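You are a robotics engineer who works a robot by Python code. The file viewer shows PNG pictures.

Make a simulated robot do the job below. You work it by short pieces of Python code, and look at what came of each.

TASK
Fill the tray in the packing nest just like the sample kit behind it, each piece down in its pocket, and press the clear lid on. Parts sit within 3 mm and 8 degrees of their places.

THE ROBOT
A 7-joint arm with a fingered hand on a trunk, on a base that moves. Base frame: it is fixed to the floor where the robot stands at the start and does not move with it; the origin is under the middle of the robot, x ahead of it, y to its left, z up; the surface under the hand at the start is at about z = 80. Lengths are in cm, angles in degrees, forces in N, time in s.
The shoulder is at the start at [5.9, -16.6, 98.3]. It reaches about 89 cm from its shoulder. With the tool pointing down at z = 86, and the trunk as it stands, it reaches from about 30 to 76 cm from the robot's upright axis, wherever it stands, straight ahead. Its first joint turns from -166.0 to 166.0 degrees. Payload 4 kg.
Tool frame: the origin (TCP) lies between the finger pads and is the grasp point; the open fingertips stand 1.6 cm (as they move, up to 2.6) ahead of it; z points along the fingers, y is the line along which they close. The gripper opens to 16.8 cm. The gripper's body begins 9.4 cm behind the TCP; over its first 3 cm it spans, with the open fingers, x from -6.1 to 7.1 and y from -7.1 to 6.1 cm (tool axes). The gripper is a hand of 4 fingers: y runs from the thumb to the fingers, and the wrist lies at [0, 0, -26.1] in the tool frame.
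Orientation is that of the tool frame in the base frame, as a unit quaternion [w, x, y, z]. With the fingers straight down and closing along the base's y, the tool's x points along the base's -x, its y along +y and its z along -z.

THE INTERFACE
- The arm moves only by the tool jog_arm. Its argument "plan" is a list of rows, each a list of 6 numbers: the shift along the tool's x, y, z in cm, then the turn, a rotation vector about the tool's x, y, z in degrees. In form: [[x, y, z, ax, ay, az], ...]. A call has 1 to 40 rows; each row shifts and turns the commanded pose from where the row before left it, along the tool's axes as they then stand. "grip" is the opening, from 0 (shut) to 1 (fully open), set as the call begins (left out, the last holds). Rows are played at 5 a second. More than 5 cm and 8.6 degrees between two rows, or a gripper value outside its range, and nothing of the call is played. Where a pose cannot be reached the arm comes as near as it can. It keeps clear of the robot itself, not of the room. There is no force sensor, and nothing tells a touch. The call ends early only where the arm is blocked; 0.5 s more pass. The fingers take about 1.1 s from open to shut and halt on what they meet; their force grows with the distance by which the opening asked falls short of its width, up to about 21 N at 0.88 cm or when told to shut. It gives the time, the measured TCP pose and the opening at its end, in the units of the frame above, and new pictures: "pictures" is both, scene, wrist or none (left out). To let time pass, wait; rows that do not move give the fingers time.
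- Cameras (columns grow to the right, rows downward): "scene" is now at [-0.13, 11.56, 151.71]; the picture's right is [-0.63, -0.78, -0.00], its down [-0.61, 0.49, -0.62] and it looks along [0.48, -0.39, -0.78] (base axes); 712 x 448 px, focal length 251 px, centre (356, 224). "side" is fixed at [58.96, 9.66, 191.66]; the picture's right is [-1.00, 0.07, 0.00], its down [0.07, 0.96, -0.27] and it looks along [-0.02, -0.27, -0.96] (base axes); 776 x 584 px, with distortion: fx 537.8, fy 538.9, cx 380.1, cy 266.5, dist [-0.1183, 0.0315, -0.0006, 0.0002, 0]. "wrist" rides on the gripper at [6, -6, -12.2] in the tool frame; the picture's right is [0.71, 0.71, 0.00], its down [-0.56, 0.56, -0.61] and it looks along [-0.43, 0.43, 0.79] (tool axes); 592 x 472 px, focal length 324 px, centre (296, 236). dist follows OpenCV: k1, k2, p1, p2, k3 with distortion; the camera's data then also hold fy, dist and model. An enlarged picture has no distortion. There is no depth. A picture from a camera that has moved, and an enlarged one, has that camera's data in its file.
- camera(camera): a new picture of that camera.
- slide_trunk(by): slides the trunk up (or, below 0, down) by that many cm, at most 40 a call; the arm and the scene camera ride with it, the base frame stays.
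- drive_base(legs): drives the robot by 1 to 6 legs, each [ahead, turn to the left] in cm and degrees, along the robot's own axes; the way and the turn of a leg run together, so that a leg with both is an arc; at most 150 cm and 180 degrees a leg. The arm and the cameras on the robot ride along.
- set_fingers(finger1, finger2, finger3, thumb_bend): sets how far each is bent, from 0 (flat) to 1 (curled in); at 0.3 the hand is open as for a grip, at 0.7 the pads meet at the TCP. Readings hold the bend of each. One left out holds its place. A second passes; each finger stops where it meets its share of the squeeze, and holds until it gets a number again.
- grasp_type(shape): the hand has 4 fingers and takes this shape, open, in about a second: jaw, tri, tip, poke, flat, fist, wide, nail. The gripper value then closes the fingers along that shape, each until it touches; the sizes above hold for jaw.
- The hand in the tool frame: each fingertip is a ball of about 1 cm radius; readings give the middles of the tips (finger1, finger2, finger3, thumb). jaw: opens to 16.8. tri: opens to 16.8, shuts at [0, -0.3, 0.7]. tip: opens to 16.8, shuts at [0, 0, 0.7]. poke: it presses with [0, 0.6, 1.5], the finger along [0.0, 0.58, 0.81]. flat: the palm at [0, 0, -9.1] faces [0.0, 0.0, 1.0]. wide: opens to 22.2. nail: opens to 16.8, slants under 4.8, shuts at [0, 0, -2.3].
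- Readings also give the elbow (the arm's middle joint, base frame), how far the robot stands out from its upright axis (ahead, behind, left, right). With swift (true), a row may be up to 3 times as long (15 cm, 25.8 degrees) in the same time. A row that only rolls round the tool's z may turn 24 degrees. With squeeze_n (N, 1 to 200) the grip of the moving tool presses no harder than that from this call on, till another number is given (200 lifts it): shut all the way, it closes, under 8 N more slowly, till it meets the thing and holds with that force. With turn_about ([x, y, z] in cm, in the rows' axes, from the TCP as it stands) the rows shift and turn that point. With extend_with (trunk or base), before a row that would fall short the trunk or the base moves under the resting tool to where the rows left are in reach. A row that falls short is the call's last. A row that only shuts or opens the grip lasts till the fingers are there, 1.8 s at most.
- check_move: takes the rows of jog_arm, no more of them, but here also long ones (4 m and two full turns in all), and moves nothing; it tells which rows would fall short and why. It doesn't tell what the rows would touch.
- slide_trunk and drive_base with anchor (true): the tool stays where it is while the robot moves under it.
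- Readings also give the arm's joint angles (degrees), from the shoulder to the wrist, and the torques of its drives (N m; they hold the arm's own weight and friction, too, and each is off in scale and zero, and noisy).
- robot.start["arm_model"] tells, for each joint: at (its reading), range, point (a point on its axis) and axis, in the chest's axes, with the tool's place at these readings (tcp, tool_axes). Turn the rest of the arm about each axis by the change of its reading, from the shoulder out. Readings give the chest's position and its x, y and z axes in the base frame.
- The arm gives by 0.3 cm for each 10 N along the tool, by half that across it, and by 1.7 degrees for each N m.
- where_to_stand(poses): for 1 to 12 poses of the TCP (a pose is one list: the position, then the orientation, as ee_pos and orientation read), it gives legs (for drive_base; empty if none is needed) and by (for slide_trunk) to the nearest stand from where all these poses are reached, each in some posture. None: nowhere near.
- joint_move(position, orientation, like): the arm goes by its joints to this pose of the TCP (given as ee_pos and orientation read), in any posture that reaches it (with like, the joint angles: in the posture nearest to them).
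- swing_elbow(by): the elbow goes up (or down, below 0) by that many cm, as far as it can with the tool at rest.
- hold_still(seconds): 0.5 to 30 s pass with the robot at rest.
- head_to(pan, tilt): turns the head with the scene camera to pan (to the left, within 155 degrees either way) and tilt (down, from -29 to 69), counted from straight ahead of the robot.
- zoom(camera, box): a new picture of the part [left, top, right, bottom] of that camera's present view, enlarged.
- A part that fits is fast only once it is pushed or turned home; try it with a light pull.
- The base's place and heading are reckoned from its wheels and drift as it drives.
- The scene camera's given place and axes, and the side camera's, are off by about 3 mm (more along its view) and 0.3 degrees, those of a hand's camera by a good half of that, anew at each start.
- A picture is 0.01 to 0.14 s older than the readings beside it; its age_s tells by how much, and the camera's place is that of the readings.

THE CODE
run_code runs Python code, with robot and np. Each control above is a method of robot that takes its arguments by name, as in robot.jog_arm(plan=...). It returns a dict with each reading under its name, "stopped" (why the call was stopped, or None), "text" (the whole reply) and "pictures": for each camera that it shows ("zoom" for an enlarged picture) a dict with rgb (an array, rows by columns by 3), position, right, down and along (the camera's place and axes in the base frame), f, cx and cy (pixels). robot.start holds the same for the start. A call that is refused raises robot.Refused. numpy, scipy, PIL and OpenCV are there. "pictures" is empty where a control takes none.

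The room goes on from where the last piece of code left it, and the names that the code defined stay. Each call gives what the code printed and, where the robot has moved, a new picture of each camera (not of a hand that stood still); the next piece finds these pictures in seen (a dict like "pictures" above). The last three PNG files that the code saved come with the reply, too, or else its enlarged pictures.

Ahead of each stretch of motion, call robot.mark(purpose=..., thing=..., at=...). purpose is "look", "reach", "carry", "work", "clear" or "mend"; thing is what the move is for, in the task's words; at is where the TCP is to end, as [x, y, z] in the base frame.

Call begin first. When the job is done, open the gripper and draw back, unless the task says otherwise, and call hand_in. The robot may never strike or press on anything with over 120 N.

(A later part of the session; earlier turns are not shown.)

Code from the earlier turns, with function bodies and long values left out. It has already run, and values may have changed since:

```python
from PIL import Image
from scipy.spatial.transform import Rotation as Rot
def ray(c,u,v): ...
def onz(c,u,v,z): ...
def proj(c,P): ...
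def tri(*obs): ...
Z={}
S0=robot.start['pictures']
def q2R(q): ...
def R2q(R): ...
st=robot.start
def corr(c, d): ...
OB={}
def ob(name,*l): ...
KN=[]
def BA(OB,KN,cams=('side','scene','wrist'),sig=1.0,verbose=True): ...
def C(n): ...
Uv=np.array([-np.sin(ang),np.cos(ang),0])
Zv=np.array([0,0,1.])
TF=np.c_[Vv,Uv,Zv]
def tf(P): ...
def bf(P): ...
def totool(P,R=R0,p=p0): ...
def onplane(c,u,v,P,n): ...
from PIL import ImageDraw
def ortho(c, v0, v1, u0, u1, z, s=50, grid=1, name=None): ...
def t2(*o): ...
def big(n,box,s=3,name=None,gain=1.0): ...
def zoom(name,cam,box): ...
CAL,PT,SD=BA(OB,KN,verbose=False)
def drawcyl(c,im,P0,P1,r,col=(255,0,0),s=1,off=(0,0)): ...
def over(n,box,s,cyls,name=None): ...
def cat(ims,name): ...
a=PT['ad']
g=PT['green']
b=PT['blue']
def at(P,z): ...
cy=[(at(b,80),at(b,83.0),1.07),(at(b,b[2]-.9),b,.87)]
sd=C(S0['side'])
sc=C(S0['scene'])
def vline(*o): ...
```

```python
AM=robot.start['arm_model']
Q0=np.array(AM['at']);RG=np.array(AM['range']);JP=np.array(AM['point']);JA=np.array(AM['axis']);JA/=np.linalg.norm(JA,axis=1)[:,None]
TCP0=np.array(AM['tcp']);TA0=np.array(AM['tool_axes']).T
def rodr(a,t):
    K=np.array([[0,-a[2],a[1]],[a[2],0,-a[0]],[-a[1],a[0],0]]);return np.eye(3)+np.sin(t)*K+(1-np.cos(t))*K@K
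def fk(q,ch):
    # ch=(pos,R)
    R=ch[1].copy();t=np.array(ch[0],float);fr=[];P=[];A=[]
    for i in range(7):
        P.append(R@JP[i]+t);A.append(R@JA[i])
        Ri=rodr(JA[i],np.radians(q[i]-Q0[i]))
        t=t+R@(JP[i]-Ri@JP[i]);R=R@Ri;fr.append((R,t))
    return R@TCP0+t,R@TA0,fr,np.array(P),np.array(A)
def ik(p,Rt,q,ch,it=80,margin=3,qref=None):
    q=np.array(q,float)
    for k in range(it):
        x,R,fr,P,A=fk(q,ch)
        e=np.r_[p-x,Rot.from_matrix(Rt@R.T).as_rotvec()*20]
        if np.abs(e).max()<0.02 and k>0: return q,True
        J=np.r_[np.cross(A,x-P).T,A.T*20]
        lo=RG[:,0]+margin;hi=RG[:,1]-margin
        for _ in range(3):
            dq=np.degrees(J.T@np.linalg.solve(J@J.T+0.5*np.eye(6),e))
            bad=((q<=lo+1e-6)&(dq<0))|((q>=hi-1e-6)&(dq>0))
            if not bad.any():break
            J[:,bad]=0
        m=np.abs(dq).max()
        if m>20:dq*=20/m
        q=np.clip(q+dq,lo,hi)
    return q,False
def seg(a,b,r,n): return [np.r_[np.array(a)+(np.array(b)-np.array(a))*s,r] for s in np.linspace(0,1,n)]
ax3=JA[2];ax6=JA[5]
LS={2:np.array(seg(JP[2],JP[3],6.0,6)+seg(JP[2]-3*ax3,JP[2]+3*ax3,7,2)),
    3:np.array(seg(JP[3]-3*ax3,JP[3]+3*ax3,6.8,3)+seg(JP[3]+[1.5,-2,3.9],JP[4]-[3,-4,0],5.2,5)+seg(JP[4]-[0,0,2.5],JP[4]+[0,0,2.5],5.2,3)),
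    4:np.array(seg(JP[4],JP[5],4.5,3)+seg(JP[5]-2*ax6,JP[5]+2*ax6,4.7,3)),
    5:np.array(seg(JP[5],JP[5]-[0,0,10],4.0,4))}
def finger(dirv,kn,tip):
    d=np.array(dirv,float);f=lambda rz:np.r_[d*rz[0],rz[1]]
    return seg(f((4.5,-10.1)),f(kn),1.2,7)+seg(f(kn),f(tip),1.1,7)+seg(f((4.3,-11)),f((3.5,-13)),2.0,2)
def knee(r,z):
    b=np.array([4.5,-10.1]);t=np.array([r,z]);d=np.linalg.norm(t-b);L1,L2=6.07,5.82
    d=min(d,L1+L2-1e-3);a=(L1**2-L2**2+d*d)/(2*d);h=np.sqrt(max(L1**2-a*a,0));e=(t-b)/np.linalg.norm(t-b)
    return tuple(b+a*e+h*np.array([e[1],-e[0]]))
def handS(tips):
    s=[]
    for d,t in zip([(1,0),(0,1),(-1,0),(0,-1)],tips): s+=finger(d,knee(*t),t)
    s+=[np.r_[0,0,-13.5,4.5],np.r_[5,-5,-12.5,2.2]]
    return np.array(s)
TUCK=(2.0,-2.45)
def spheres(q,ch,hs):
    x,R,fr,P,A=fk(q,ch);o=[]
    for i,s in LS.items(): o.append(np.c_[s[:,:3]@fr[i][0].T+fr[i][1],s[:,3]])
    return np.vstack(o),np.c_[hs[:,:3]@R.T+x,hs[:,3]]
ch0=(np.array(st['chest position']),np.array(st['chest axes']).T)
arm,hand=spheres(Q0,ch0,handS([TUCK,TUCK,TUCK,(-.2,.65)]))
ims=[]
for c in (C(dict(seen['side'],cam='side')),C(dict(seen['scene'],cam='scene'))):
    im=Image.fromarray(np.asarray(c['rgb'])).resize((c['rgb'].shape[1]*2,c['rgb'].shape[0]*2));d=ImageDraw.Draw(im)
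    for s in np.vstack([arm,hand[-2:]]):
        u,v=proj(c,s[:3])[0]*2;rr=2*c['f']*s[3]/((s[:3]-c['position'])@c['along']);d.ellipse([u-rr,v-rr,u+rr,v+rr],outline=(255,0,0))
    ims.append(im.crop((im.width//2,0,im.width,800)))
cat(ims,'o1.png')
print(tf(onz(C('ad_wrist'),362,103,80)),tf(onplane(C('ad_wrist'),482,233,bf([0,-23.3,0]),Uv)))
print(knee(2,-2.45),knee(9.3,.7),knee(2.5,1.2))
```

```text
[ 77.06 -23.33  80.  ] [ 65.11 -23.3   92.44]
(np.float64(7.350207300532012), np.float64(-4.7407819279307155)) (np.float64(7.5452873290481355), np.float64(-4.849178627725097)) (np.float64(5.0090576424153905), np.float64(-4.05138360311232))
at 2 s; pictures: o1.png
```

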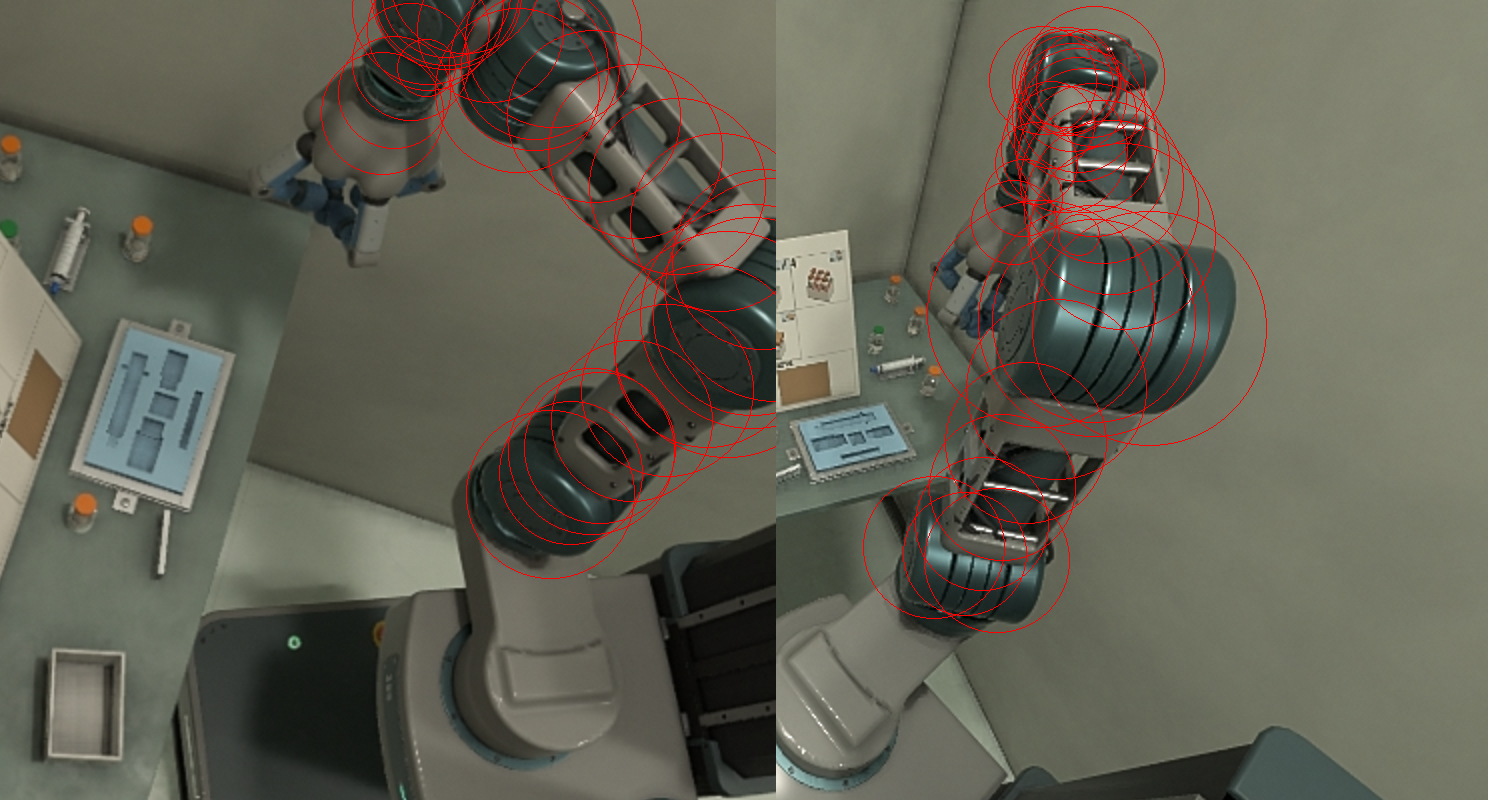

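```python
def dseg2(P,a,b):
    a=np.array(a,float);b=np.array(b,float);t=np.clip((P-a)@(b-a)/((b-a)@(b-a)),0,1);return np.linalg.norm(P-a-np.outer(t,b-a),axis=1)
def dbox(P,lo,hi):
    q=np.maximum(np.array(lo)-P,P-np.array(hi));return np.linalg.norm(np.maximum(q,0),axis=1)+np.minimum(q.max(1),0)
def dcyl(P,v,u,r,h):
    a=np.hypot(P[:,0]-v,P[:,1]-u)-r;b=P[:,2]-80-h;return np.hypot(np.maximum(a,0),np.maximum(b,0))+np.minimum(np.maximum(a,b),0)
def dboard(P):
    d2=np.minimum(dseg2(P[:,[0,2]],(57.9,80.3),(72.9,106.2)),dseg2(P[:,[0,2]],(77.1,80),(65.1,92.4)))
    return np.hypot(d2,np.maximum(0,np.maximum(-23.35-P[:,1],P[:,1]-18.55)))-0.3
ENV={'board':dboard,'wallF':lambda P:95.1-P[:,0],'wallR':lambda P:P[:,1]+49.7,'wallL':lambda P:69-P[:,1],
 'table':lambda P:dbox(P,(36,-48.8,77),(94.1,68,80)),'tray':lambda P:dbox(P,(41.9,-26.1,80),(53.2,-9,81.62)),
 'carton':lambda P:dbox(P,(40.4,10.6,80),(50.2,22.7,87)),'sample':lambda P:dbox(P,(46.8,30.7,80),(59.1,48.7,85.3)),
 'rack':lambda P:dbox(P,(46,47,80),(64,61,88)),'lid':lambda P:dbox(P,(67.3,26.6,80),(80,44.8,83.2)),'lidh':lambda P:dbox(P,(71.4,33.1,80),(73.5,38.3,84.5)),
 'syr':lambda P:dseg2(P,(62.65,-27.5,81.5),(62.6,-38.9,81.5))-0.85,'leaf':lambda P:dbox(P,(41.4,-6.4,80),(43.5,0.7,82.7)),
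 'obox':lambda P:dbox(P,(79,6,80),(92,20,84))}
for n,(v,u,r,h) in {'or0':(51.55,-3.1,1.45,5.8),'or1':(55.3,-36.7,1.45,5.8),'or2':(72.7,-42,1.45,5.8),'or3':(84.8,-41.8,1.45,5.8),'or4':(87.6,-30.8,1.45,5.8),'or5':(88,.6,1.45,5.8),'green':(69.42,-31.28,1.4,5.9),'blue':(90.75,36,1.1,4.7),'adapter':(84.43,-20.48,1.3,2.8)}.items():
    ENV[n]=(lambda v,u,r,h:lambda P:dcyl(P,v,u,r,h))(v,u,r,h)
def clear(S,skip=(),W=tf):
    P=W(S[:,:3]);o=[]
    for n,f in ENV.items():
        if n in skip:continue
        o.append((round(float((f(P)-S[:,3]).min()),2),n))
    return sorted(o)
def Rt_(head,tilt,roll=0):
    # table-frame orientation: fingers lean toward heading 'head' (deg from +V toward +U) by 'tilt'; tool x = -d at tilt 0
    h=np.radians(head);a=np.radians(tilt);d=np.array([np.cos(h),np.sin(h),0])
    z=np.sin(a)*d-np.cos(a)*Zv;x=-np.cos(a)*d-np.sin(a)*Zv
    return np.c_[x,np.cross(z,x),z]@Rot.from_euler('z',roll,degrees=True).as_matrix()
def pose(pin,R,zp=1.2): return np.array(pin,float)-R[:,2]*zp,R
def chest(v,u,hd,z=106.21):
    Rz=Rot.from_euler('z',hd,degrees=True).as_matrix();return (np.array([v,u,z]),Rz)
rng=np.random.default_rng(0)
def sols(ps,ch,hs,skip=(),n=24):
    out=[]
    for k in range(n):
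        q=rng.uniform([-120,-120,-20,20,-70,-20,-170],[120,120,100,130,70,110,170]);q,ok=ik(*ps,q,ch)
        if ok:
            a,h=spheres(q,ch,hs);out.append((clear(a,skip,W=lambda x:x)[0],clear(h,skip,W=lambda x:x)[:3],q))
    return sorted(out,key=lambda o:-o[0][0])
HP=handS([TUCK,(3,1.3),TUCK,(3,1.3)])
KEY={'green pick':(pose((69.42,-31.28,83.5),Rt_(-5,43)),('green',)),
 'green place':(pose((47.25,-13.6,82.8),Rt_(-90,-29)),()),
 'blue pick':(pose((90.75,36,82.6),Rt_(22,45)),('blue',)),
 'blue place':(pose((46.95,-22.4,82.8),Rt_(90,-36)),()),
 'ad pick':(pose((84.43,-20.48,81.2),Rt_(0,0,90)),('adapter',)),
 'lid pick':(pose((72.45,35.7,84.2),Rt_(0,0,90)),('lid','lidh')),
 'nest':(pose((43.4,-17.5,82.8),Rt_(0,0,90)),())}
for stand in [(13,2,0,106.2),(13,-4,0,110)]:
    ch=chest(*stand);print('STAND',stand)
    for k,(ps,sk) in KEY.items():
        o=sols(ps,ch,HP,sk);print(k,len(o),o[0][1] if o else '')
        for s in o[:3]:print('    ',s[0],s[2].round())
```

```text
STAND (13, 2, 0, 106.2)
green pick 13 [(0.19, 'syr'), (1.15, 'board'), (1.63, 'table')]
     (6.36, 'board') [  17.   51.   31.  125.  -37.    1. -144.]
     (6.36, 'board') [ 100.  -74.   38.  108.  -15.   -6. -108.]
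     (6.36, 'board') [ -43.  114.   57.   72.  -43.   24. -129.]
green place 18 [(0.0, 'tray'), (1.62, 'table'), (6.08, 'leaf')]
     (12.31, 'tray') [-42. 115.  42.  92. -28.  72. -48.]
     (12.31, 'tray') [ 61. -18.  15. 142. -28.  41. -28.]
     (12.3, 'tray') [ -6.  78.  25. 123. -17.  60. -60.]
blue pick 13 [(0.33, 'lid'), (0.4, 'table'), (2.06, 'wallF')]
     (3.76, 'board') [-78.  67.  65.  57.  -8.  13. -96.]
     (3.76, 'board') [-52.  35.  52.  83.  -4.   0. -94.]
     (3.75, 'board') [-29.   3.  48.  90.   3.  -4. -87.]
blue place 18 [(0.01, 'tray'), (1.63, 'table'), (6.26, 'leaf')]
     (10.08, 'or0') [  73. -102.   20.  143.   37.   31. -167.]
     (10.08, 'or0') [  74. -102.   20.  142.   37.   31. -167.]
     (10.07, 'or0') [  73. -102.   20.  143.   37.   31. -167.]
ad pick 21 [(-0.0, 'table'), (1.99, 'or4'), (3.03, 'board')]
     (-0.56, 'board') [ 14.   6.  61.  50.  -0.  68. -20.]
     (-0.57, 'board') [  8.  14.  62.  48.  -0.  69. -22.]
     (-0.57, 'board') [  9.  13.  62.  49.  -0.  69. -22.]
lid pick 20 [(3.0, 'table'), (7.93, 'sample'), (8.37, 'rack')]
     (11.48, 'board') [-71.  43.  79.  11.  64.  90. -36.]
     (11.33, 'board') [-75.  49.  79.  11.  54.  90. -28.]
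     (11.27, 'board') [-46.  18.  43.  77.  -0.  60.  28.]
nest 16 [(-0.02, 'tray'), (1.6, 'table'), (5.91, 'leaf')]
     (14.46, 'tray') [ 94. -88.   7. 139.  -0.  34.  -7.]
     (14.46, 'tray') [ 97. -91.   9. 137.  -0.  35.  -7.]
     (14.46, 'tray') [ 132. -121.   24.  113.   -0.   43.  -11.]
STAND (13, -4, 0, 110)
green pick 16 [(0.2, 'syr'), (1.16, 'board'), (1.64, 'table')]
     (6.37, 'board') [  75.  -52.   34.  130.  -13.  -25. -109.]
     (6.36, 'board') [  99.  -82.   41.  113.   -8.  -16. -101.]
     (6.36, 'board') [ -26.   96.   45.  108.  -38.    4. -144.]
green place 13 [(0.0, 'tray'), (1.62, 'table'), (6.08, 'leaf')]
     (12.31, 'tray') [ 150. -125.   54.   81.  -43.   50.    8.]
     (12.31, 'tray') [-64. 130.  48.  90. -29.  66. -42.]
     (12.31, 'tray') [-66. 131.  49.  89. -30.  66. -40.]
blue pick 11 [(0.33, 'lid'), (0.4, 'table'), (2.06, 'wallF')]
     (3.65, 'board') [-63.  42.  66.  64.  -1.   5. -91.]
     (3.37, 'board') [-80.  63.  79.  38.  -3.  18. -92.]
     (3.06, 'board') [-84.  68.  88.  20.  -4.  27. -92.]
blue place 20 [(0.02, 'tray'), (1.64, 'table'), (6.22, 'leaf')]
     (10.07, 'or0') [  61. -102.   27.  144.   31.   30. -150.]
     (10.07, 'or0') [  67. -107.   29.  140.   32.   32. -152.]
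     (10.07, 'or0') [  65. -105.   29.  141.   32.   31. -151.]
ad pick 16 [(-0.0, 'table'), (1.99, 'or4'), (3.03, 'board')]
     (0.19, 'board') [ 13.   2.  60.  61.  -0.  59. -15.]
     (0.08, 'board') [ 21.  -9.  60.  60.  -0.  59. -12.]
     (-0.07, 'board') [ -7.  28.  64.  53.  -0.  63. -21.]
lid pick 18 [(3.0, 'table'), (7.93, 'sample'), (8.37, 'rack')]
     (10.97, 'board') [-66.  38.  62.  50.  -0.  68.  28.]
     (10.96, 'board') [-71.  44.  66.  43.  -0.  71.  27.]
     (10.92, 'board') [-60.  31.  59.  56.  -0.  65.  29.]
nest 16 [(-0.02, 'tray'), (1.6, 'table'), (5.92, 'leaf')]
     (14.47, 'tray') [ 88. -96.  13. 144.  -0.  24.   7.]
     (14.47, 'tray') [  95. -101.   15.  139.   -0.   25.    7.]
     (14.46, 'tray') [-77. 132.  30. 114.  -0.  36. -55.]
at 2 s; pictures: none, as the robot has not moved
```

```python
for stand in [(12.5,-3,0,106.2),(12.5,-3,0,110)]:
    ch=chest(*stand);print('STAND',stand)
    for hd,tl in [(90,10),(90,15),(90,20),(90,25),(75,20),(75,25),(60,25),(60,30),(110,15),(110,20)]:
        ps=pose((84.43,-20.48,81.2),Rt_(hd,tl));o=sols(ps,ch,HP,('adapter',),n=14)
        print(hd,tl,len(o),o[0][1] if o else '',[(s[0][0],s[2].round()) for s in o[:1]],[s[0][0] for s in o])
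```

```text
STAND (12.5, -3, 0, 106.2)
90 10 6 [(-0.0, 'table'), (1.14, 'or4'), (3.01, 'board')] [(-0.12, array([  24.,   -2.,   69.,   37.,  -37.,   75., -166.]))] [-0.12, -0.18, -0.2, -0.2, -0.21, -0.48]
90 15 0  [] []
90 20 0  [] []
90 25 0  [] []
75 20 0  [] []
75 25 0  [] []
60 25 10 [(0.01, 'table'), (2.97, 'or4'), (3.21, 'board')] [(2.61, array([  15.,   19.,   61.,   58.,  -45.,   54., -145.]))] [2.61, 2.5, 2.49, 2.48, 2.45, 2.42, 2.4, 2.33, 2.26, 2.25]
60 30 8 [(0.01, 'table'), (2.49, 'or4'), (3.13, 'board')] [(3.37, array([  20.,   16.,   63.,   57.,  -51.,   50., -142.]))] [3.37, 3.36, 3.35, 3.31, 3.27, 3.27, 3.26, 3.22]
110 15 0  [] []
110 20 0  [] []
STAND (12.5, -3, 0, 110)
90 10 11 [(-0.0, 'table'), (1.15, 'or4'), (3.01, 'board')] [(0.07, array([  33.,  -15.,   77.,   30.,  -35.,   73., -165.]))] [0.07, -0.0, -0.01, -0.01, -0.04, -0.05, -0.09, -0.17, -0.23, -0.27, -0.56]
90 15 0  [] []
90 20 0  [] []
90 25 0  [] []
75 20 0  [] []
75 25 0  [] []
60 25 5 [(0.01, 'table'), (2.96, 'or4'), (3.22, 'board')] [(2.7, array([  17.,   16.,   65.,   59.,  -41.,   50., -150.]))] [2.7, 2.59, 2.53, 2.48, 2.28]
60 30 8 [(0.01, 'table'), (2.49, 'or4'), (3.13, 'board')] [(3.39, array([   8.,   31.,   72.,   47.,  -54.,   52., -143.]))] [3.39, 3.38, 3.33, 3.31, 3.31, 3.28, 3.28, 3.21]
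110 15 0  [] []
110 20 0  [] []
at 2 s; pictures: none, as the robot has not moved
```

```python
for stand in [(12.5,2.5,0,106.2),(12.5,0,-5,106.2)]:
    ch=chest(*stand);print('STAND',stand)
    for hd,tl,ro in [(60,20,0),(60,25,0),(60,25,180),(75,20,180),(75,25,180),(45,25,0)]:
        ps=pose((84.43,-20.48,81.2),Rt_(hd,tl,ro));o=sols(ps,ch,HP,('adapter',),n=14)
        print(hd,tl,ro,len(o),o[0][1] if o else '',[(s[0][0],s[2].round()) for s in o[:1]],[s[0][0] for s in o])
    for k in ('blue pick','blue place','green place','nest'):
        ps,sk=KEY[k];o=sols(ps,ch,HP,sk);print(k,len(o))
        for s in sorted(o,key=lambda s:s[2][0])[::2]:print('    ',s[0],s[2].round())
```

```text
STAND (12.5, 2.5, 0, 106.2)
60 20 0 0  [] []
60 25 0 0  [] []
60 25 180 0  [] []
75 20 180 0  [] []
75 25 180 0  [] []
45 25 0 6 [(0.01, 'table'), (2.51, 'or4'), (3.19, 'board')] [(-0.3, array([   2.,   41.,   68.,   46.,  -49.,   56., -134.]))] [-0.3, -0.39, -0.39, -0.4, -0.46, -0.7]
blue pick 15
     (2.79, 'board') [-89.  80.  91.   6. -12.  38. -92.]
     (2.78, 'board') [-89.  80.  92.   6. -12.  38. -92.]
     (3.4, 'board') [-87.  78.  78.  32. -10.  25. -95.]
     (3.76, 'board') [-56.  42.  54.  79.  -5.   2. -95.]
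     (3.78, 'board') [-51.  34.  52.  82.  -4.   1. -94.]
     (3.66, 'board') [-20.  -9.  49.  89.   5.  -3. -85.]
     (3.25, 'board') [  1. -38.  53.  81.  10.   2. -80.]
     (2.13, 'board') [ 36. -80.  92.   5.  20.  39. -87.]
blue place 16
     (10.05, 'or0') [-98. 132.  40. 101.  30.  15. 132.]
     (10.05, 'or0') [-83. 121.  35. 111.  28.   9. 131.]
     (10.05, 'or0') [-45.  89.  21. 137.  25.  -4. 132.]
     (10.05, 'or0') [-41.  84.  19. 141.  25.  -6. 133.]
     (10.06, 'or0') [  70.  -97.   19.  144.   37.   30. -168.]
     (10.06, 'or0') [  72.  -99.   20.  143.   37.   30. -168.]
     (10.06, 'or0') [  72. -100.   20.  142.   37.   30. -168.]
     (10.06, 'or0') [  74. -101.   21.  141.   37.   30. -169.]
green place 18
     (12.3, 'tray') [ -73.  128.   74.   32.   64.  108. -120.]
     (12.18, 'board') [ -64.  120.   71.   39.   76.  106. -134.]
     (12.3, 'tray') [-33. 106.  39.  98. -24.  70. -52.]
     (12.3, 'tray') [  7.  63.  21. 130. -17.  56. -58.]
     (12.32, 'tray') [ 21.  45.  17. 137. -19.  52. -54.]
     (12.3, 'tray') [ 80. -46.  21. 131. -32.  40. -16.]
     (12.3, 'tray') [ 88. -56.  24. 126. -33.  41. -12.]
     (12.3, 'tray') [100. -70.  29. 118. -35.  43.  -7.]
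     (12.3, 'tray') [122. -93.  40.  98. -41.  50.   1.]
nest 15
     (14.46, 'tray') [-65. 128.  30. 104.  -0.  46. -63.]
     (14.46, 'tray') [-60. 124.  28. 107.  -0.  45. -64.]
     (13.37, 'carton') [-42. 110.  20. 120.  -0.  40. -68.]
     (12.73, 'carton') [-29.  98.  14. 129.  -0.  37. -70.]
     (12.57, 'carton') [-22.  92.  10. 134.  -0.  35. -70.]
     (14.47, 'tray') [ 91. -83.   6. 140.   0.  34.  -8.]
     (14.47, 'tray') [103. -95.  12. 132.  -0.  36.  -8.]
     (14.45, 'tray') [ 146. -130.   31.  102.   -0.   47.  -15.]
STAND (12.5, 0, -5, 106.2)
60 20 0 5 [(0.01, 'table'), (3.29, 'board'), (3.45, 'or4')] [(2.03, array([  42.,  -23.,   73.,   33.,  -49.,   63., -128.]))] [2.03, 1.8, 1.51, 1.48, 0.71]
60 25 0 8 [(0.01, 'table'), (2.96, 'or4'), (3.22, 'board')] [(2.51, array([  15.,   15.,   66.,   49.,  -50.,   57., -140.]))] [2.51, 2.5, 2.47, 2.4, 2.31, 2.29, 2.28, 2.28]
60 25 180 13 [(0.01, 'table'), (2.96, 'or4'), (3.22, 'board')] [(2.51, array([ 20.,   9.,  65.,  51., -48.,  56.,  39.]))] [2.51, 2.5, 2.47, 2.46, 2.42, 2.42, 2.41, 2.41, 2.37, 2.36, 2.32, 2.28, 2.25]
75 20 180 0  [] []
75 25 180 0  [] []
45 25 0 5 [(0.01, 'table'), (2.51, 'or4'), (3.19, 'board')] [(-0.13, array([  -4.,   38.,   60.,   61.,  -40.,   50., -141.]))] [-0.13, -0.4, -0.48, -0.59, -0.7]
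blue pick 18
     (3.2, 'board') [-91.  74.  80.  28.  -8.  27. -93.]
     (3.64, 'board') [-80.  60.  66.  56.  -6.  14. -94.]
     (3.75, 'board') [-68.  47.  59.  69.  -4.   7. -93.]
     (3.59, 'board') [-35.   1.  51.  85.   5.  -1. -85.]
     (3.27, 'board') [-16. -25.  53.  81.  10.   2. -80.]
     (3.17, 'board') [-12. -31.  54.  79.  11.   3. -79.]
     (2.92, 'board') [ -2. -43.  58.  72.  13.   7. -78.]
     (2.46, 'board') [ 12. -61.  66.  55.  16.  15. -78.]
     (2.05, 'board') [ 24. -75.  89.  10.  21.  36. -85.]
blue place 14
     (10.06, 'or0') [-62.  95.  22. 135.  27.  -1. 136.]
     (10.05, 'or0') [-51.  84.  19. 142.  28.  -4. 138.]
     (10.06, 'or0') [-49.  82.  18. 144.  28.  -5. 139.]
     (10.06, 'or0') [  63. -102.   19.  143.   36.   34. -162.]
     (10.06, 'or0') [  64. -103.   20.  142.   36.   34. -163.]
     (10.06, 'or0') [  64. -103.   20.  142.   36.   34. -163.]
     (10.06, 'or0') [  68. -106.   22.  139.   37.   35. -164.]
green place 21
     (12.19, 'board') [ -80.  127.   72.   38.   80.  108. -134.]
     (12.3, 'tray') [-61. 126.  46.  85. -36.  74. -37.]
     (12.3, 'tray') [-59. 124.  45.  86. -35.  73. -39.]
     (12.3, 'tray') [-47. 113.  38.  99. -26.  69. -49.]
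     (12.31, 'tray') [-15.  81.  23. 125. -17.  58. -58.]
     (12.3, 'tray') [ -1.  65.  18. 134. -17.  54. -57.]
     (12.3, 'tray') [ 68. -40.  17. 139. -31.  37. -16.]
     (12.3, 'tray') [ 72. -47.  18. 136. -31.  37. -14.]
     (12.3, 'tray') [ 90. -70.  25. 124. -34.  39.  -6.]
     (12.3, 'tray') [ 96. -76.  28. 120. -35.  40.  -4.]
     (12.3, 'tray') [113. -93.  36. 105. -39.  45.   2.]
nest 19
     (14.46, 'tray') [-79. 132.  28. 106.  -0.  46. -58.]
     (14.35, 'carton') [-58. 117.  20. 119.  -0.  40. -64.]
     (12.96, 'carton') [-39. 101.  12. 132.  -0.  36. -67.]
     (12.86, 'carton') [-35.  97.  10. 135.  -0.  35. -67.]
     (12.96, 'carton') [-26.  89.   5. 141.  -0.  33. -68.]
     (13.04, 'carton') [-24.  87.   4. 143.  -0.  33. -68.]
     (14.46, 'tray') [ 82. -86.   4. 143.  -0.  33.  -1.]
     (14.46, 'tray') [ 92. -96.   9. 136.  -0.  35.  -1.]
     (14.46, 'tray') [  96. -100.   11.  133.   -0.   36.   -1.]
     (14.46, 'tray') [ 100. -103.   13.  131.   -0.   36.   -2.]
at 2 s; pictures: none, as the robot has not moved
```

```python
LOG=[]
def keep(r):
    global last
    last=r; LOG.append(r)
    print('t',r['clock'],'stopped:',r['stopped'],'pos',r['ee_pos'],'q',r['joint angles'],'gap',r['finger_gap'])
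    return r
robot.mark(purpose='reach',thing='blue vial',at=list(bf([90,35.7,83.4]).round(1)))
r=keep(robot.drive_base(legs=[[0,-35],[12.3,0]],anchor=True))
print(r['text'])
r=keep(robot.head_to(pan=2,tilt=50))
```

```text
t 9.9 stopped: None pos [24.72, -40.59, 110.53] q [72.8, -64.4, -24.3, 111.6, -1.4, 92.9, -132.1] gap 0.0
clock: 9.9
ee_pos: [24.72, -40.59, 110.53]
orientation: [-0.002, 0.002, 1.0, 0.001]
finger_gap: 0.0
shape: poke
bend: [0.73, 0.73, 0.73, 0.7]
fingertips: [[2.13, 0.0, -2.71], [0.05, 1.99, -2.57], [-2.1, 0.01, -2.71], [-0.04, -0.07, 0.7]]
joint angles: [72.8, -64.4, -24.3, 111.6, -1.4, 92.9, -132.1]
joint torques: [-0.34, -0.82, -2.11, -7.87, 0.03, -0.07, 0.06]
elbow: [4.39, -21.23, 131.83]
trunk travel left (down, up): [-54.7, 4.3]
robot x, y, heading: [9.62, -7.14, -35.5]
stands out: [39.7, 26.1, 26.7, 30.1]
chest position: [9.79, -7.07, 106.18]
chest axes: [[0.8149, -0.5795, 0.0002], [0.5795, 0.8149, 0.0], [-0.0002, 0.0001, 1.0]]
head pan, tilt: [-38.8, 51.7]
t 11.4 stopped: None pos [24.73, -40.6, 110.52] q [72.8, -64.4, -24.3, 111.6, -1.4, 92.9, -132.1] gap 0.0
at 11 s; pictures: scene, wrist, side
```

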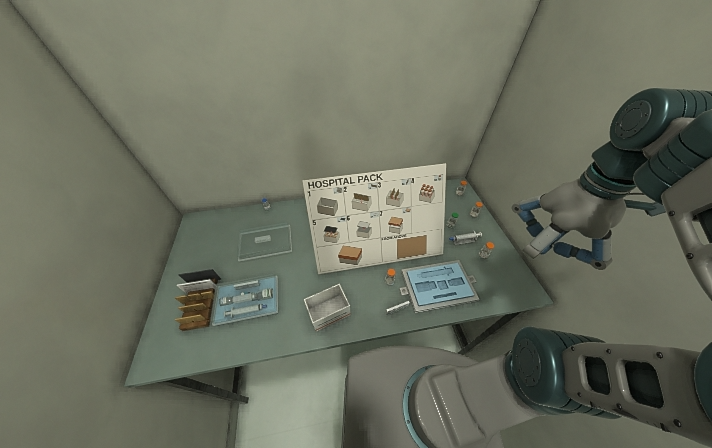

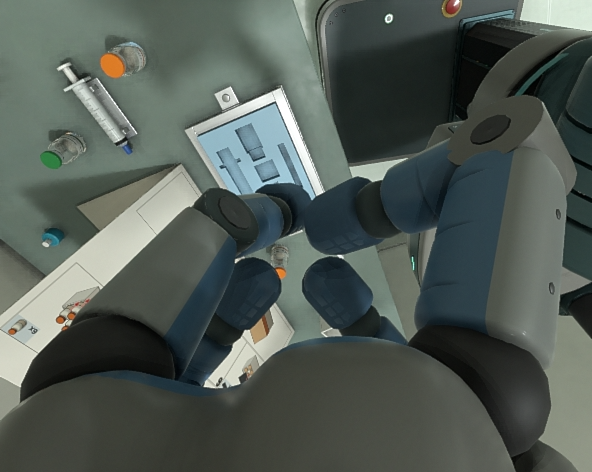

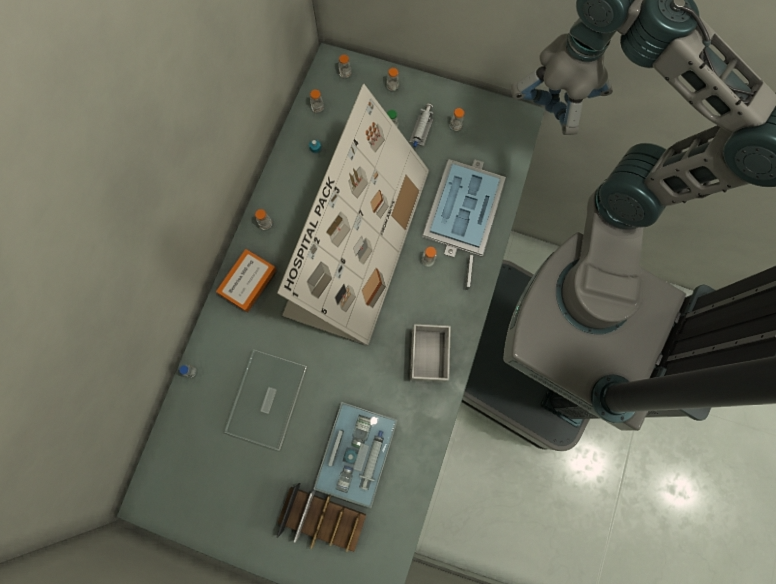

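```python
from scipy.interpolate import PchipInterpolator,CubicSpline
from scipy.spatial.transform import RotationSpline,Slerp
def cur(r=None):
    r=r or last; return tf(r['ee_pos']),TF.T@q2R(r['orientation'])
def chT(r=None):
    r=r or last; return tf(r['chest position']),TF.T@np.array(r['chest axes']).T
def path(wps,start=None,vmax=4.0,wmax=7.5,ease=True,vend=None):
    W=[start or cur()]+list(wps)
    P=np.array([w[0] for w in W]);Rs=Rot.from_matrix([w[1] for w in W])
    d=[max(np.linalg.norm(P[i+1]-P[i])/vmax,np.degrees((Rs[i].inv()*Rs[i+1]).magnitude())/wmax,1e-3) for i in range(len(W)-1)]
    s=np.r_[0,np.cumsum(d)];fp=PchipInterpolator(s,P);fr=Slerp(s,Rs)
    ss=np.linspace(0,s[-1],600);pp=fp(ss);rr=fr(ss)
    c=np.maximum(np.linalg.norm(np.diff(pp,axis=0),axis=1)/vmax,np.degrees((rr[:-1].inv()*rr[1:]).magnitude())/wmax);c=np.r_[0,np.cumsum(c+1e-9)]
    L=c[-1]
    if ease and L>1.5:
        n=int(np.ceil(L+1.6));v=np.ones(n);v[0]=.45;v[-1]=.3
        if n>3: v[-2]=.7
        t=np.cumsum(v)/v.sum()*L
    else:
        n=max(1,int(np.ceil(L)));t=np.arange(1,n+1)/n*L
    sk=np.clip(np.interp(t,c,ss),0,s[-1])
    return [W[0]]+[(fp(x),fr(x).as_matrix()) for x in sk]
def rows(ps):
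    return [[float(x) for x in np.r_[a[1].T@(b[0]-a[0]),Rot.from_matrix(a[1].T@b[1]).as_rotvec(degrees=True)]] for a,b in zip(ps[:-1],ps[1:])]
def sim(ps,hs,skip=(),q=None,every=1,show=True):
    q=np.array(last['joint angles'] if q is None else q,float);ch=chT()
    for i,p in enumerate(ps):
        q,ok=ik(*p,q,ch,margin=1);a,h=spheres(q,ch,hs)
        if show and (i%every==0 or i==len(ps)-1 or not ok): print(i,p[0],ok,q.round(),clear(a,skip,W=lambda x:x)[0],clear(h,skip,W=lambda x:x)[:2])
    return q
def go(ps,**k):
    rw=rows(ps)
    for i in range(0,len(rw),40):
        r=keep(robot.jog_arm(plan=rw[i:i+40],**k))
        if r['stopped']: print(r['text']);break
    p,R=cur();print('at',p,'err',p-ps[-1][0],Rot.from_matrix(R@ps[-1][1].T).as_rotvec(degrees=True))
    return r
print(chT(),cur())
for hd in (22,26,30):
    d=np.array([np.cos(np.radians(hd)),np.sin(np.radians(hd)),0])
    ps=pose(np.array([90.75,36,82.6])-.35*d,Rt_(hd,45));o=sols(ps,chT(),HP,('blue',),n=16)
    print(hd,o[0][1],[(s[0][0],s[2][0].round()) for s in o])
RB=Rt_(25,45)
W1=[((50,-2,109),Rt_(24,15)),((68,27,100),Rt_(25,38)),pose((87.5,34.5,90.5),RB)]
ps=path(W1);q=sim(ps,HP,every=2)
print(robot.check_move(plan=rows(ps))['text'])
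```

```text
(array([ 11.78,  -2.69, 106.18]), array([[ 0.98,  0.22,  0.  ],
       [-0.22,  0.98,  0.  ],
       [ 0.  ,  0.  ,  1.  ]])) (array([ 38.6 , -27.74, 110.52]), array([[-0.92, -0.39, -0.  ],
       [-0.39,  0.92,  0.  ],
       [ 0.  ,  0.  , -1.  ]]))
22 [(-0.0, 'lid'), (0.4, 'table'), (2.4, 'wallF')] [(3.59, np.float64(-71.0)), (3.57, np.float64(-62.0)), (3.57, np.float64(-62.0)), (3.56, np.float64(-59.0)), (3.34, np.float64(-39.0)), (3.28, np.float64(-35.0)), (2.63, np.float64(-94.0)), (2.51, np.float64(-6.0)), (2.11, np.float64(5.0)), (2.08, np.float64(5.0))]
26 [(0.29, 'lid'), (0.4, 'table'), (2.2, 'wallF')] [(2.03, np.float64(-66.0)), (2.03, np.float64(-67.0)), (2.02, np.float64(-61.0)), (2.01, np.float64(-74.0)), (1.58, np.float64(-26.0)), (1.37, np.float64(-17.0)), (0.56, np.float64(6.0))]
30 [(0.4, 'table'), (0.62, 'lid'), (1.99, 'wallF')] [(0.48, np.float64(-67.0)), (0.46, np.float64(-56.0)), (0.41, np.float64(-76.0)), (0.35, np.float64(-80.0)), (-0.08, np.float64(-18.0)), (-0.1, np.float64(-18.0)), (-0.15, np.float64(-16.0)), (-0.18, np.float64(-15.0)), (-0.2, np.float64(-91.0)), (-0.46, np.float64(-6.0)), (-0.88, np.float64(-92.0)), (-0.89, np.float64(-91.0))]
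0 [ 38.6  -27.74 110.52] True [  73.  -64.  -24.  111.   -1.   93. -132.] (15.37, 'wallR') [(13.21, 'wallR'), (26.86, 'board')]
2 [ 40.61 -22.57 110.44] True [  60.  -72.  -31.  116.   25.   93. -138.] (19.87, 'wallR') [(18.13, 'wallR'), (25.45, 'board')]
4 [ 43.56 -15.51 110.13] True [  44.  -79.  -38.  121.   36.   90. -127.] (17.26, 'wallR') [(23.29, 'board'), (24.75, 'or0')]
6 [ 46.74  -8.57 109.61] True [  30.  -85.  -40.  123.   41.   85. -112.] (16.03, 'wallR') [(20.88, 'board'), (21.97, 'or0')]
8 [ 50.14  -1.74 108.97] True [  12.  -76.  -41.  126.   40.   79. -102.] (18.12, 'leaf') [(17.75, 'board'), (20.83, 'or0')]
10 [ 53.47   5.07 107.9 ] True [  1. -66. -38. 129.  27.  70. -89.] (17.31, 'leaf') [(14.23, 'board'), (18.9, 'carton')]
12 [ 56.76  11.78 106.26] True [ -5. -64. -30. 129.  24.  57. -81.] (17.03, 'leaf') [(10.5, 'board'), (17.9, 'carton')]
14 [ 60.35  18.22 104.19] True [-10. -61. -19. 127.  22.  45. -76.] (16.94, 'leaf') [(6.3, 'board'), (16.65, 'carton')]
16 [ 64.66  24.03 101.73] True [-13. -57.  -7. 123.  21.  31. -74.] (14.46, 'board') [(2.68, 'board'), (14.67, 'carton')]
18 [70.23 28.42 98.93] True [-15. -51.   7. 116.  19.  20. -74.] (9.74, 'board') [(2.56, 'board'), (12.53, 'lidh')]
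20 [76.59 31.48 95.98] True [-16. -45.  21. 105.  16.  14. -76.] (6.09, 'board') [(1.55, 'board'), (9.72, 'lidh')]
22 [83.29 33.52 92.91] True [-18. -38.  35.  91.  13.  11. -79.] (4.46, 'board') [(4.81, 'board'), (6.53, 'lidh')]
24 [86.73 34.14 91.35] True [-19. -34.  42.  82.  11.  11. -81.] (2.42, 'board') [(5.1, 'lid'), (5.17, 'wallF')]
every row is in reach
fingertips at the last pose, as now bent (base frame): [[89.8, -2.6, 91.8], [91.3, -0.5, 93.2], [92.8, -2.5, 94.8], [93.7, -2.4, 90.9]]
at 11 s; pictures: scene, wrist, side
```

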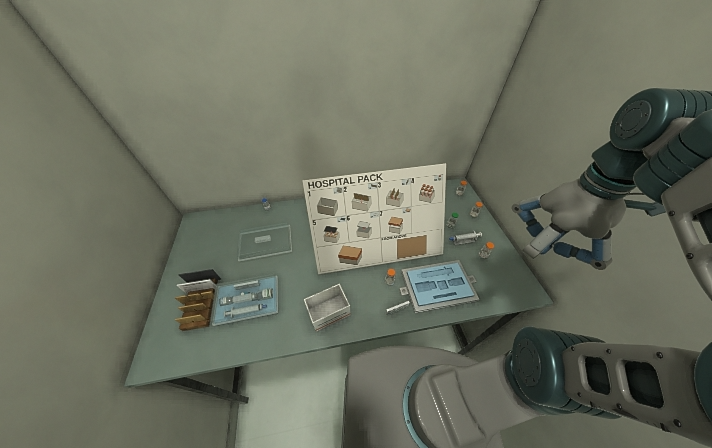

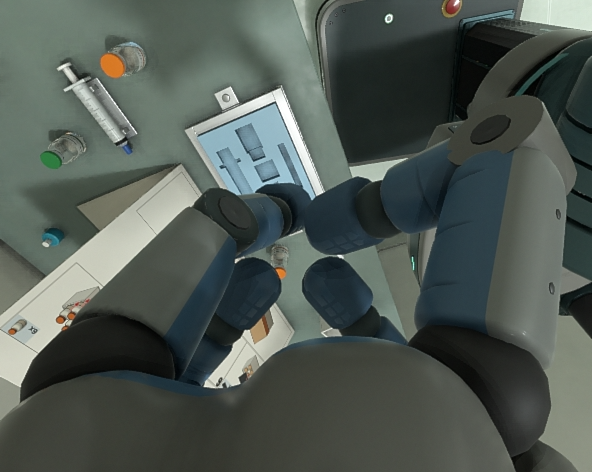

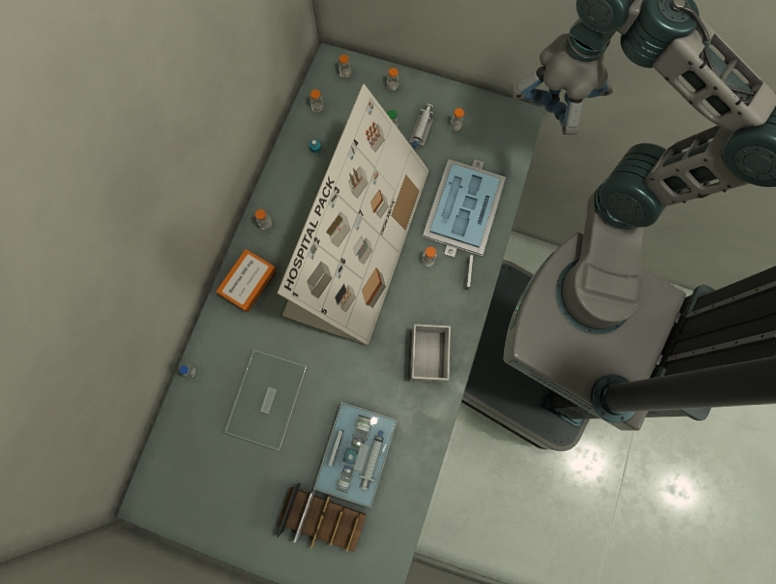

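```python
z=zoom('nest1_scene','scene',[378,245,498,320]); z=zoom('lid1_scene','scene',[205,190,325,266]); z=zoom('right1_scene','scene',[420,170,540,266]); z=zoom('syr1_wrist','wrist',[25,30,185,180]); z=zoom('nest1_wrist','wrist',[170,70,330,200])
big('nest1_scene',[0,0,712,448],2,'o1.png'); big('lid1_scene',[100,0,600,448],2,'o2.png'); big('right1_scene',[100,0,600,448],2,'o3.png')
RB=Rt_(22,45)
W1=[((47,-2,109),Rt_(23,12)),((58,27,102),Rt_(22,32)),((70,33,96),Rt_(22,43))]
ps=path(W1);q=sim(ps,HP,every=3)
r=keep(robot.set_fingers(finger2=0.58,thumb_bend=0.58)); print(r['fingertips'],r['bend'])
r=go(ps,squeeze_n=8); print(r['fingertips'],r['bend'],r['chest position'])
```

```text
0 [ 38.6  -27.74 110.52] True [  73.  -64.  -24.  111.   -1.   93. -132.] (15.37, 'wallR') [(13.21, 'wallR'), (26.86, 'board')]
3 [ 41.37 -18.84 110.29] True [  55.  -78.  -35.  119.   24.   92. -127.] (18.47, 'wallR') [(21.77, 'wallR'), (24.87, 'board')]
6 [ 44.93  -8.01 109.54] True [ 45. -99. -33. 120.  27.  84. -99.] (15.29, 'wallR') [(22.12, 'board'), (22.26, 'or0')]
9 [ 48.52   2.78 108.43] True [  33. -108.  -24.  117.   33.   72.  -83.] (19.13, 'wallR') [(18.91, 'board'), (19.67, 'carton')]
12 [ 51.62  13.59 106.44] True [  22. -108.  -12.  113.   35.   60.  -72.] (18.77, 'tray') [(15.15, 'board'), (17.14, 'carton')]
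15 [ 55.69  23.81 103.45] True [  13. -103.    4.  106.   35.   47.  -66.] (17.84, 'leaf') [(10.38, 'board'), (15.51, 'carton')]
18 [63.48 30.68 99.16] True [  9. -94.  19.  99.  33.  30. -65.] (16.4, 'board') [(7.62, 'board'), (12.19, 'carton')]
21 [70. 33. 96.] True [  8. -86.  30.  93.  30.  20. -66.] (11.6, 'board') [(6.86, 'board'), (8.45, 'sample')]
t 12.7 stopped: None pos [24.73, -40.6, 110.52] q [72.8, -64.4, -24.3, 111.6, -1.4, 92.9, -132.1] gap 2.98
[[2.13, 0.0, -2.71], [-0.06, 1.33, -1.9], [-2.1, 0.01, -2.71], [-0.02, -2.34, 0.52]] [0.73, 0.75, 0.73, 0.63]
t 17.4 stopped: None pos [77.46, 2.98, 96.0] q [4.8, -82.6, 28.2, 96.7, 29.5, 18.5, -65.5] gap 3.92
at [70.17 32.95 96.  ] err [ 0.17 -0.05  0.  ] [-0.01  0.08 -0.03]
[[2.13, 0.0, -2.71], [-0.05, 3.13, 0.31], [-2.1, 0.01, -2.71], [0.06, -3.74, 0.72]] [0.73, 0.61, 0.73, 0.57] [9.9, -6.99, 106.57]
at 17 s; pictures: scene, wrist, side, o1.png, o2.png, o3.png
```

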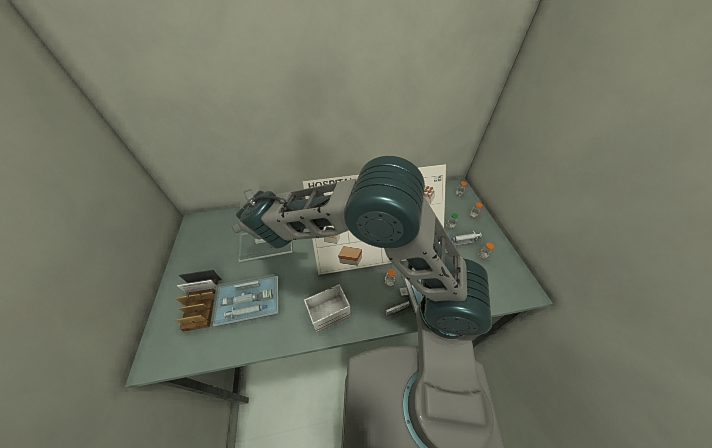

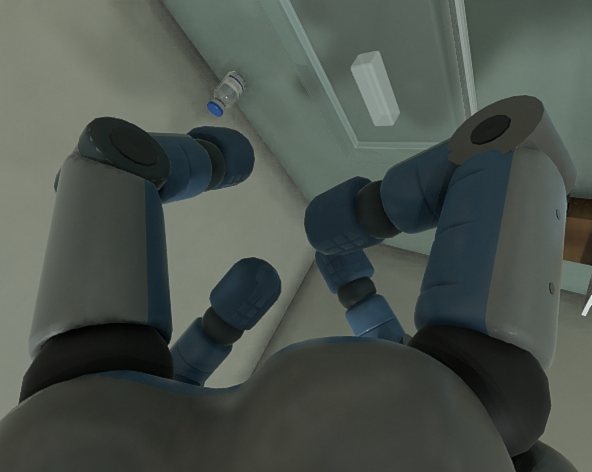

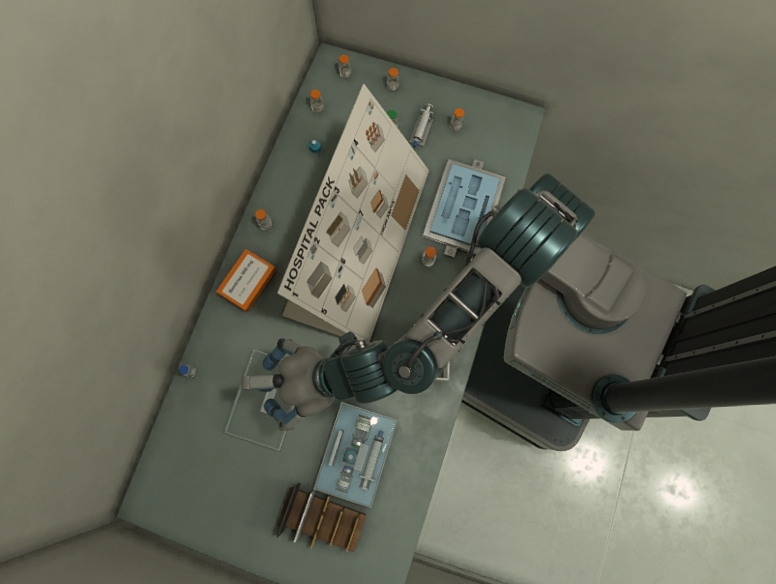

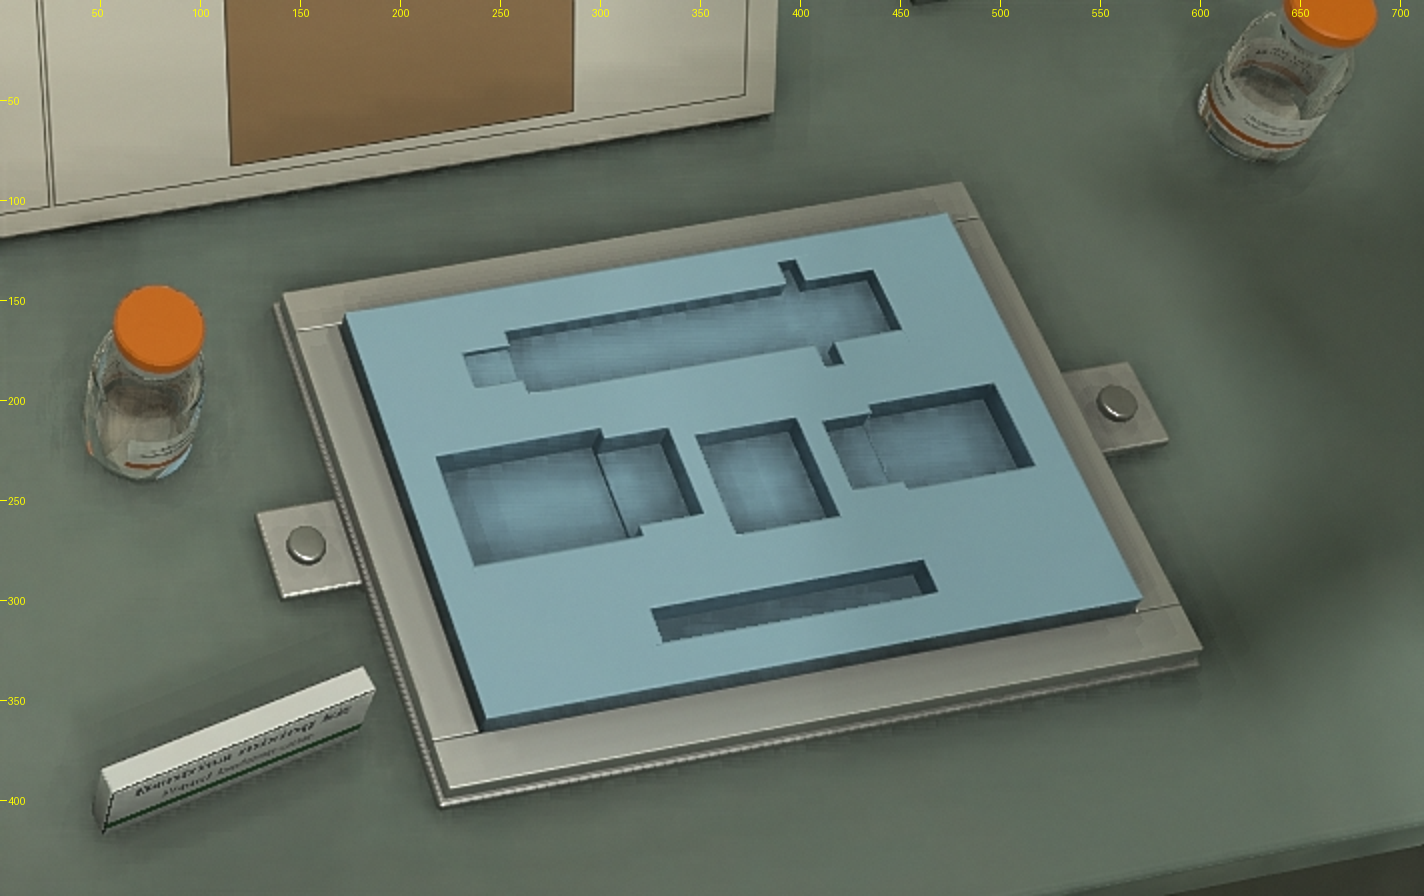

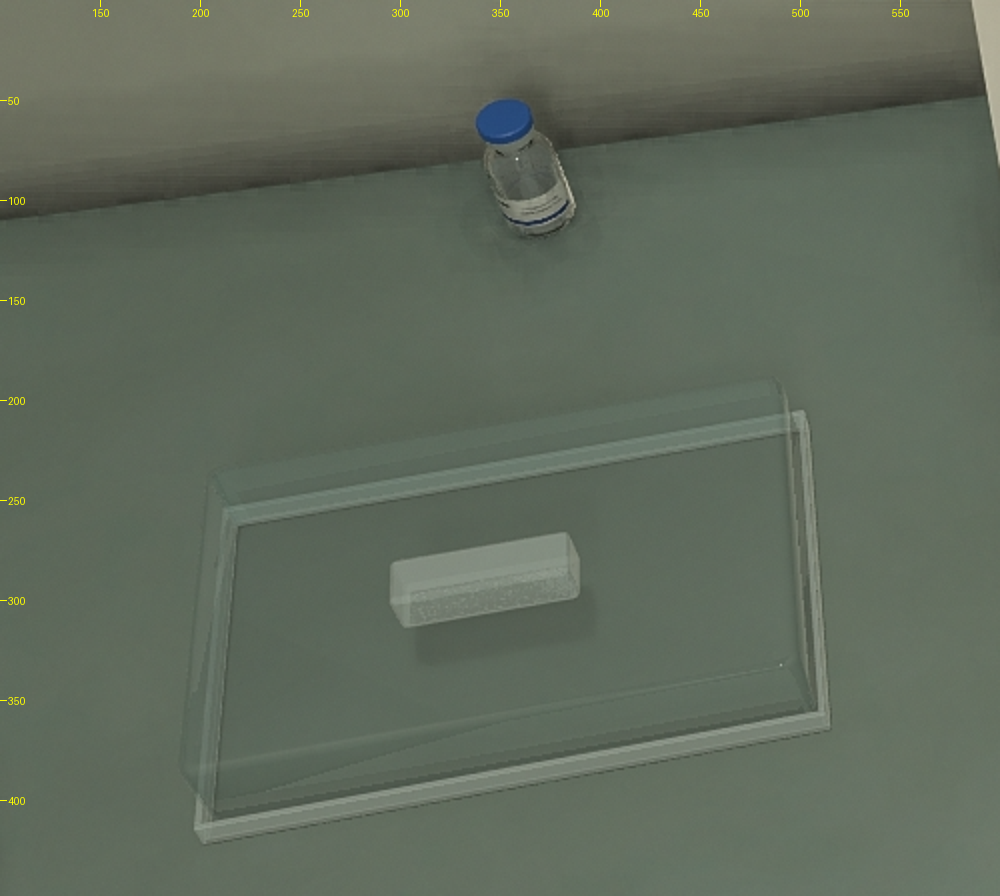

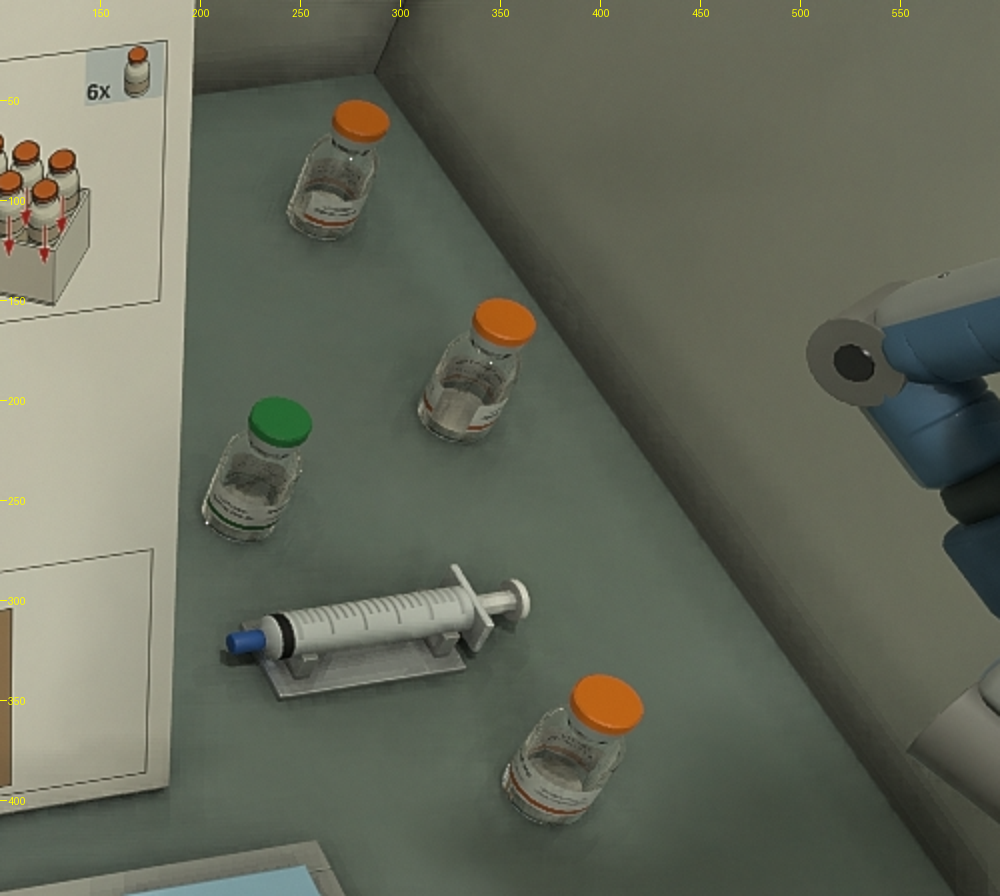

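```python
z=zoom('blue2_wrist','wrist',[175,50,275,130]); z=zoom('lid2_wrist','wrist',[260,0,490,180]); z=zoom('hand2_side','side',[220,325,350,435])
r=robot.camera(camera='wrist');print(r['fingertips'] if 'fingertips' in r else r['text'])
cat([big('blue2_wrist',[0,0,592,472],1),big('syr1_wrist',[0,0,592,472],1)],'o1.png'); big('lid2_wrist',[0,0,592,472],2,'o2.png',1.8); big('nest1_wrist',[0,0,592,472],2,'o3.png')
```

```text
taken
at 17 s; pictures: o1.png, o2.png, o3.png
```

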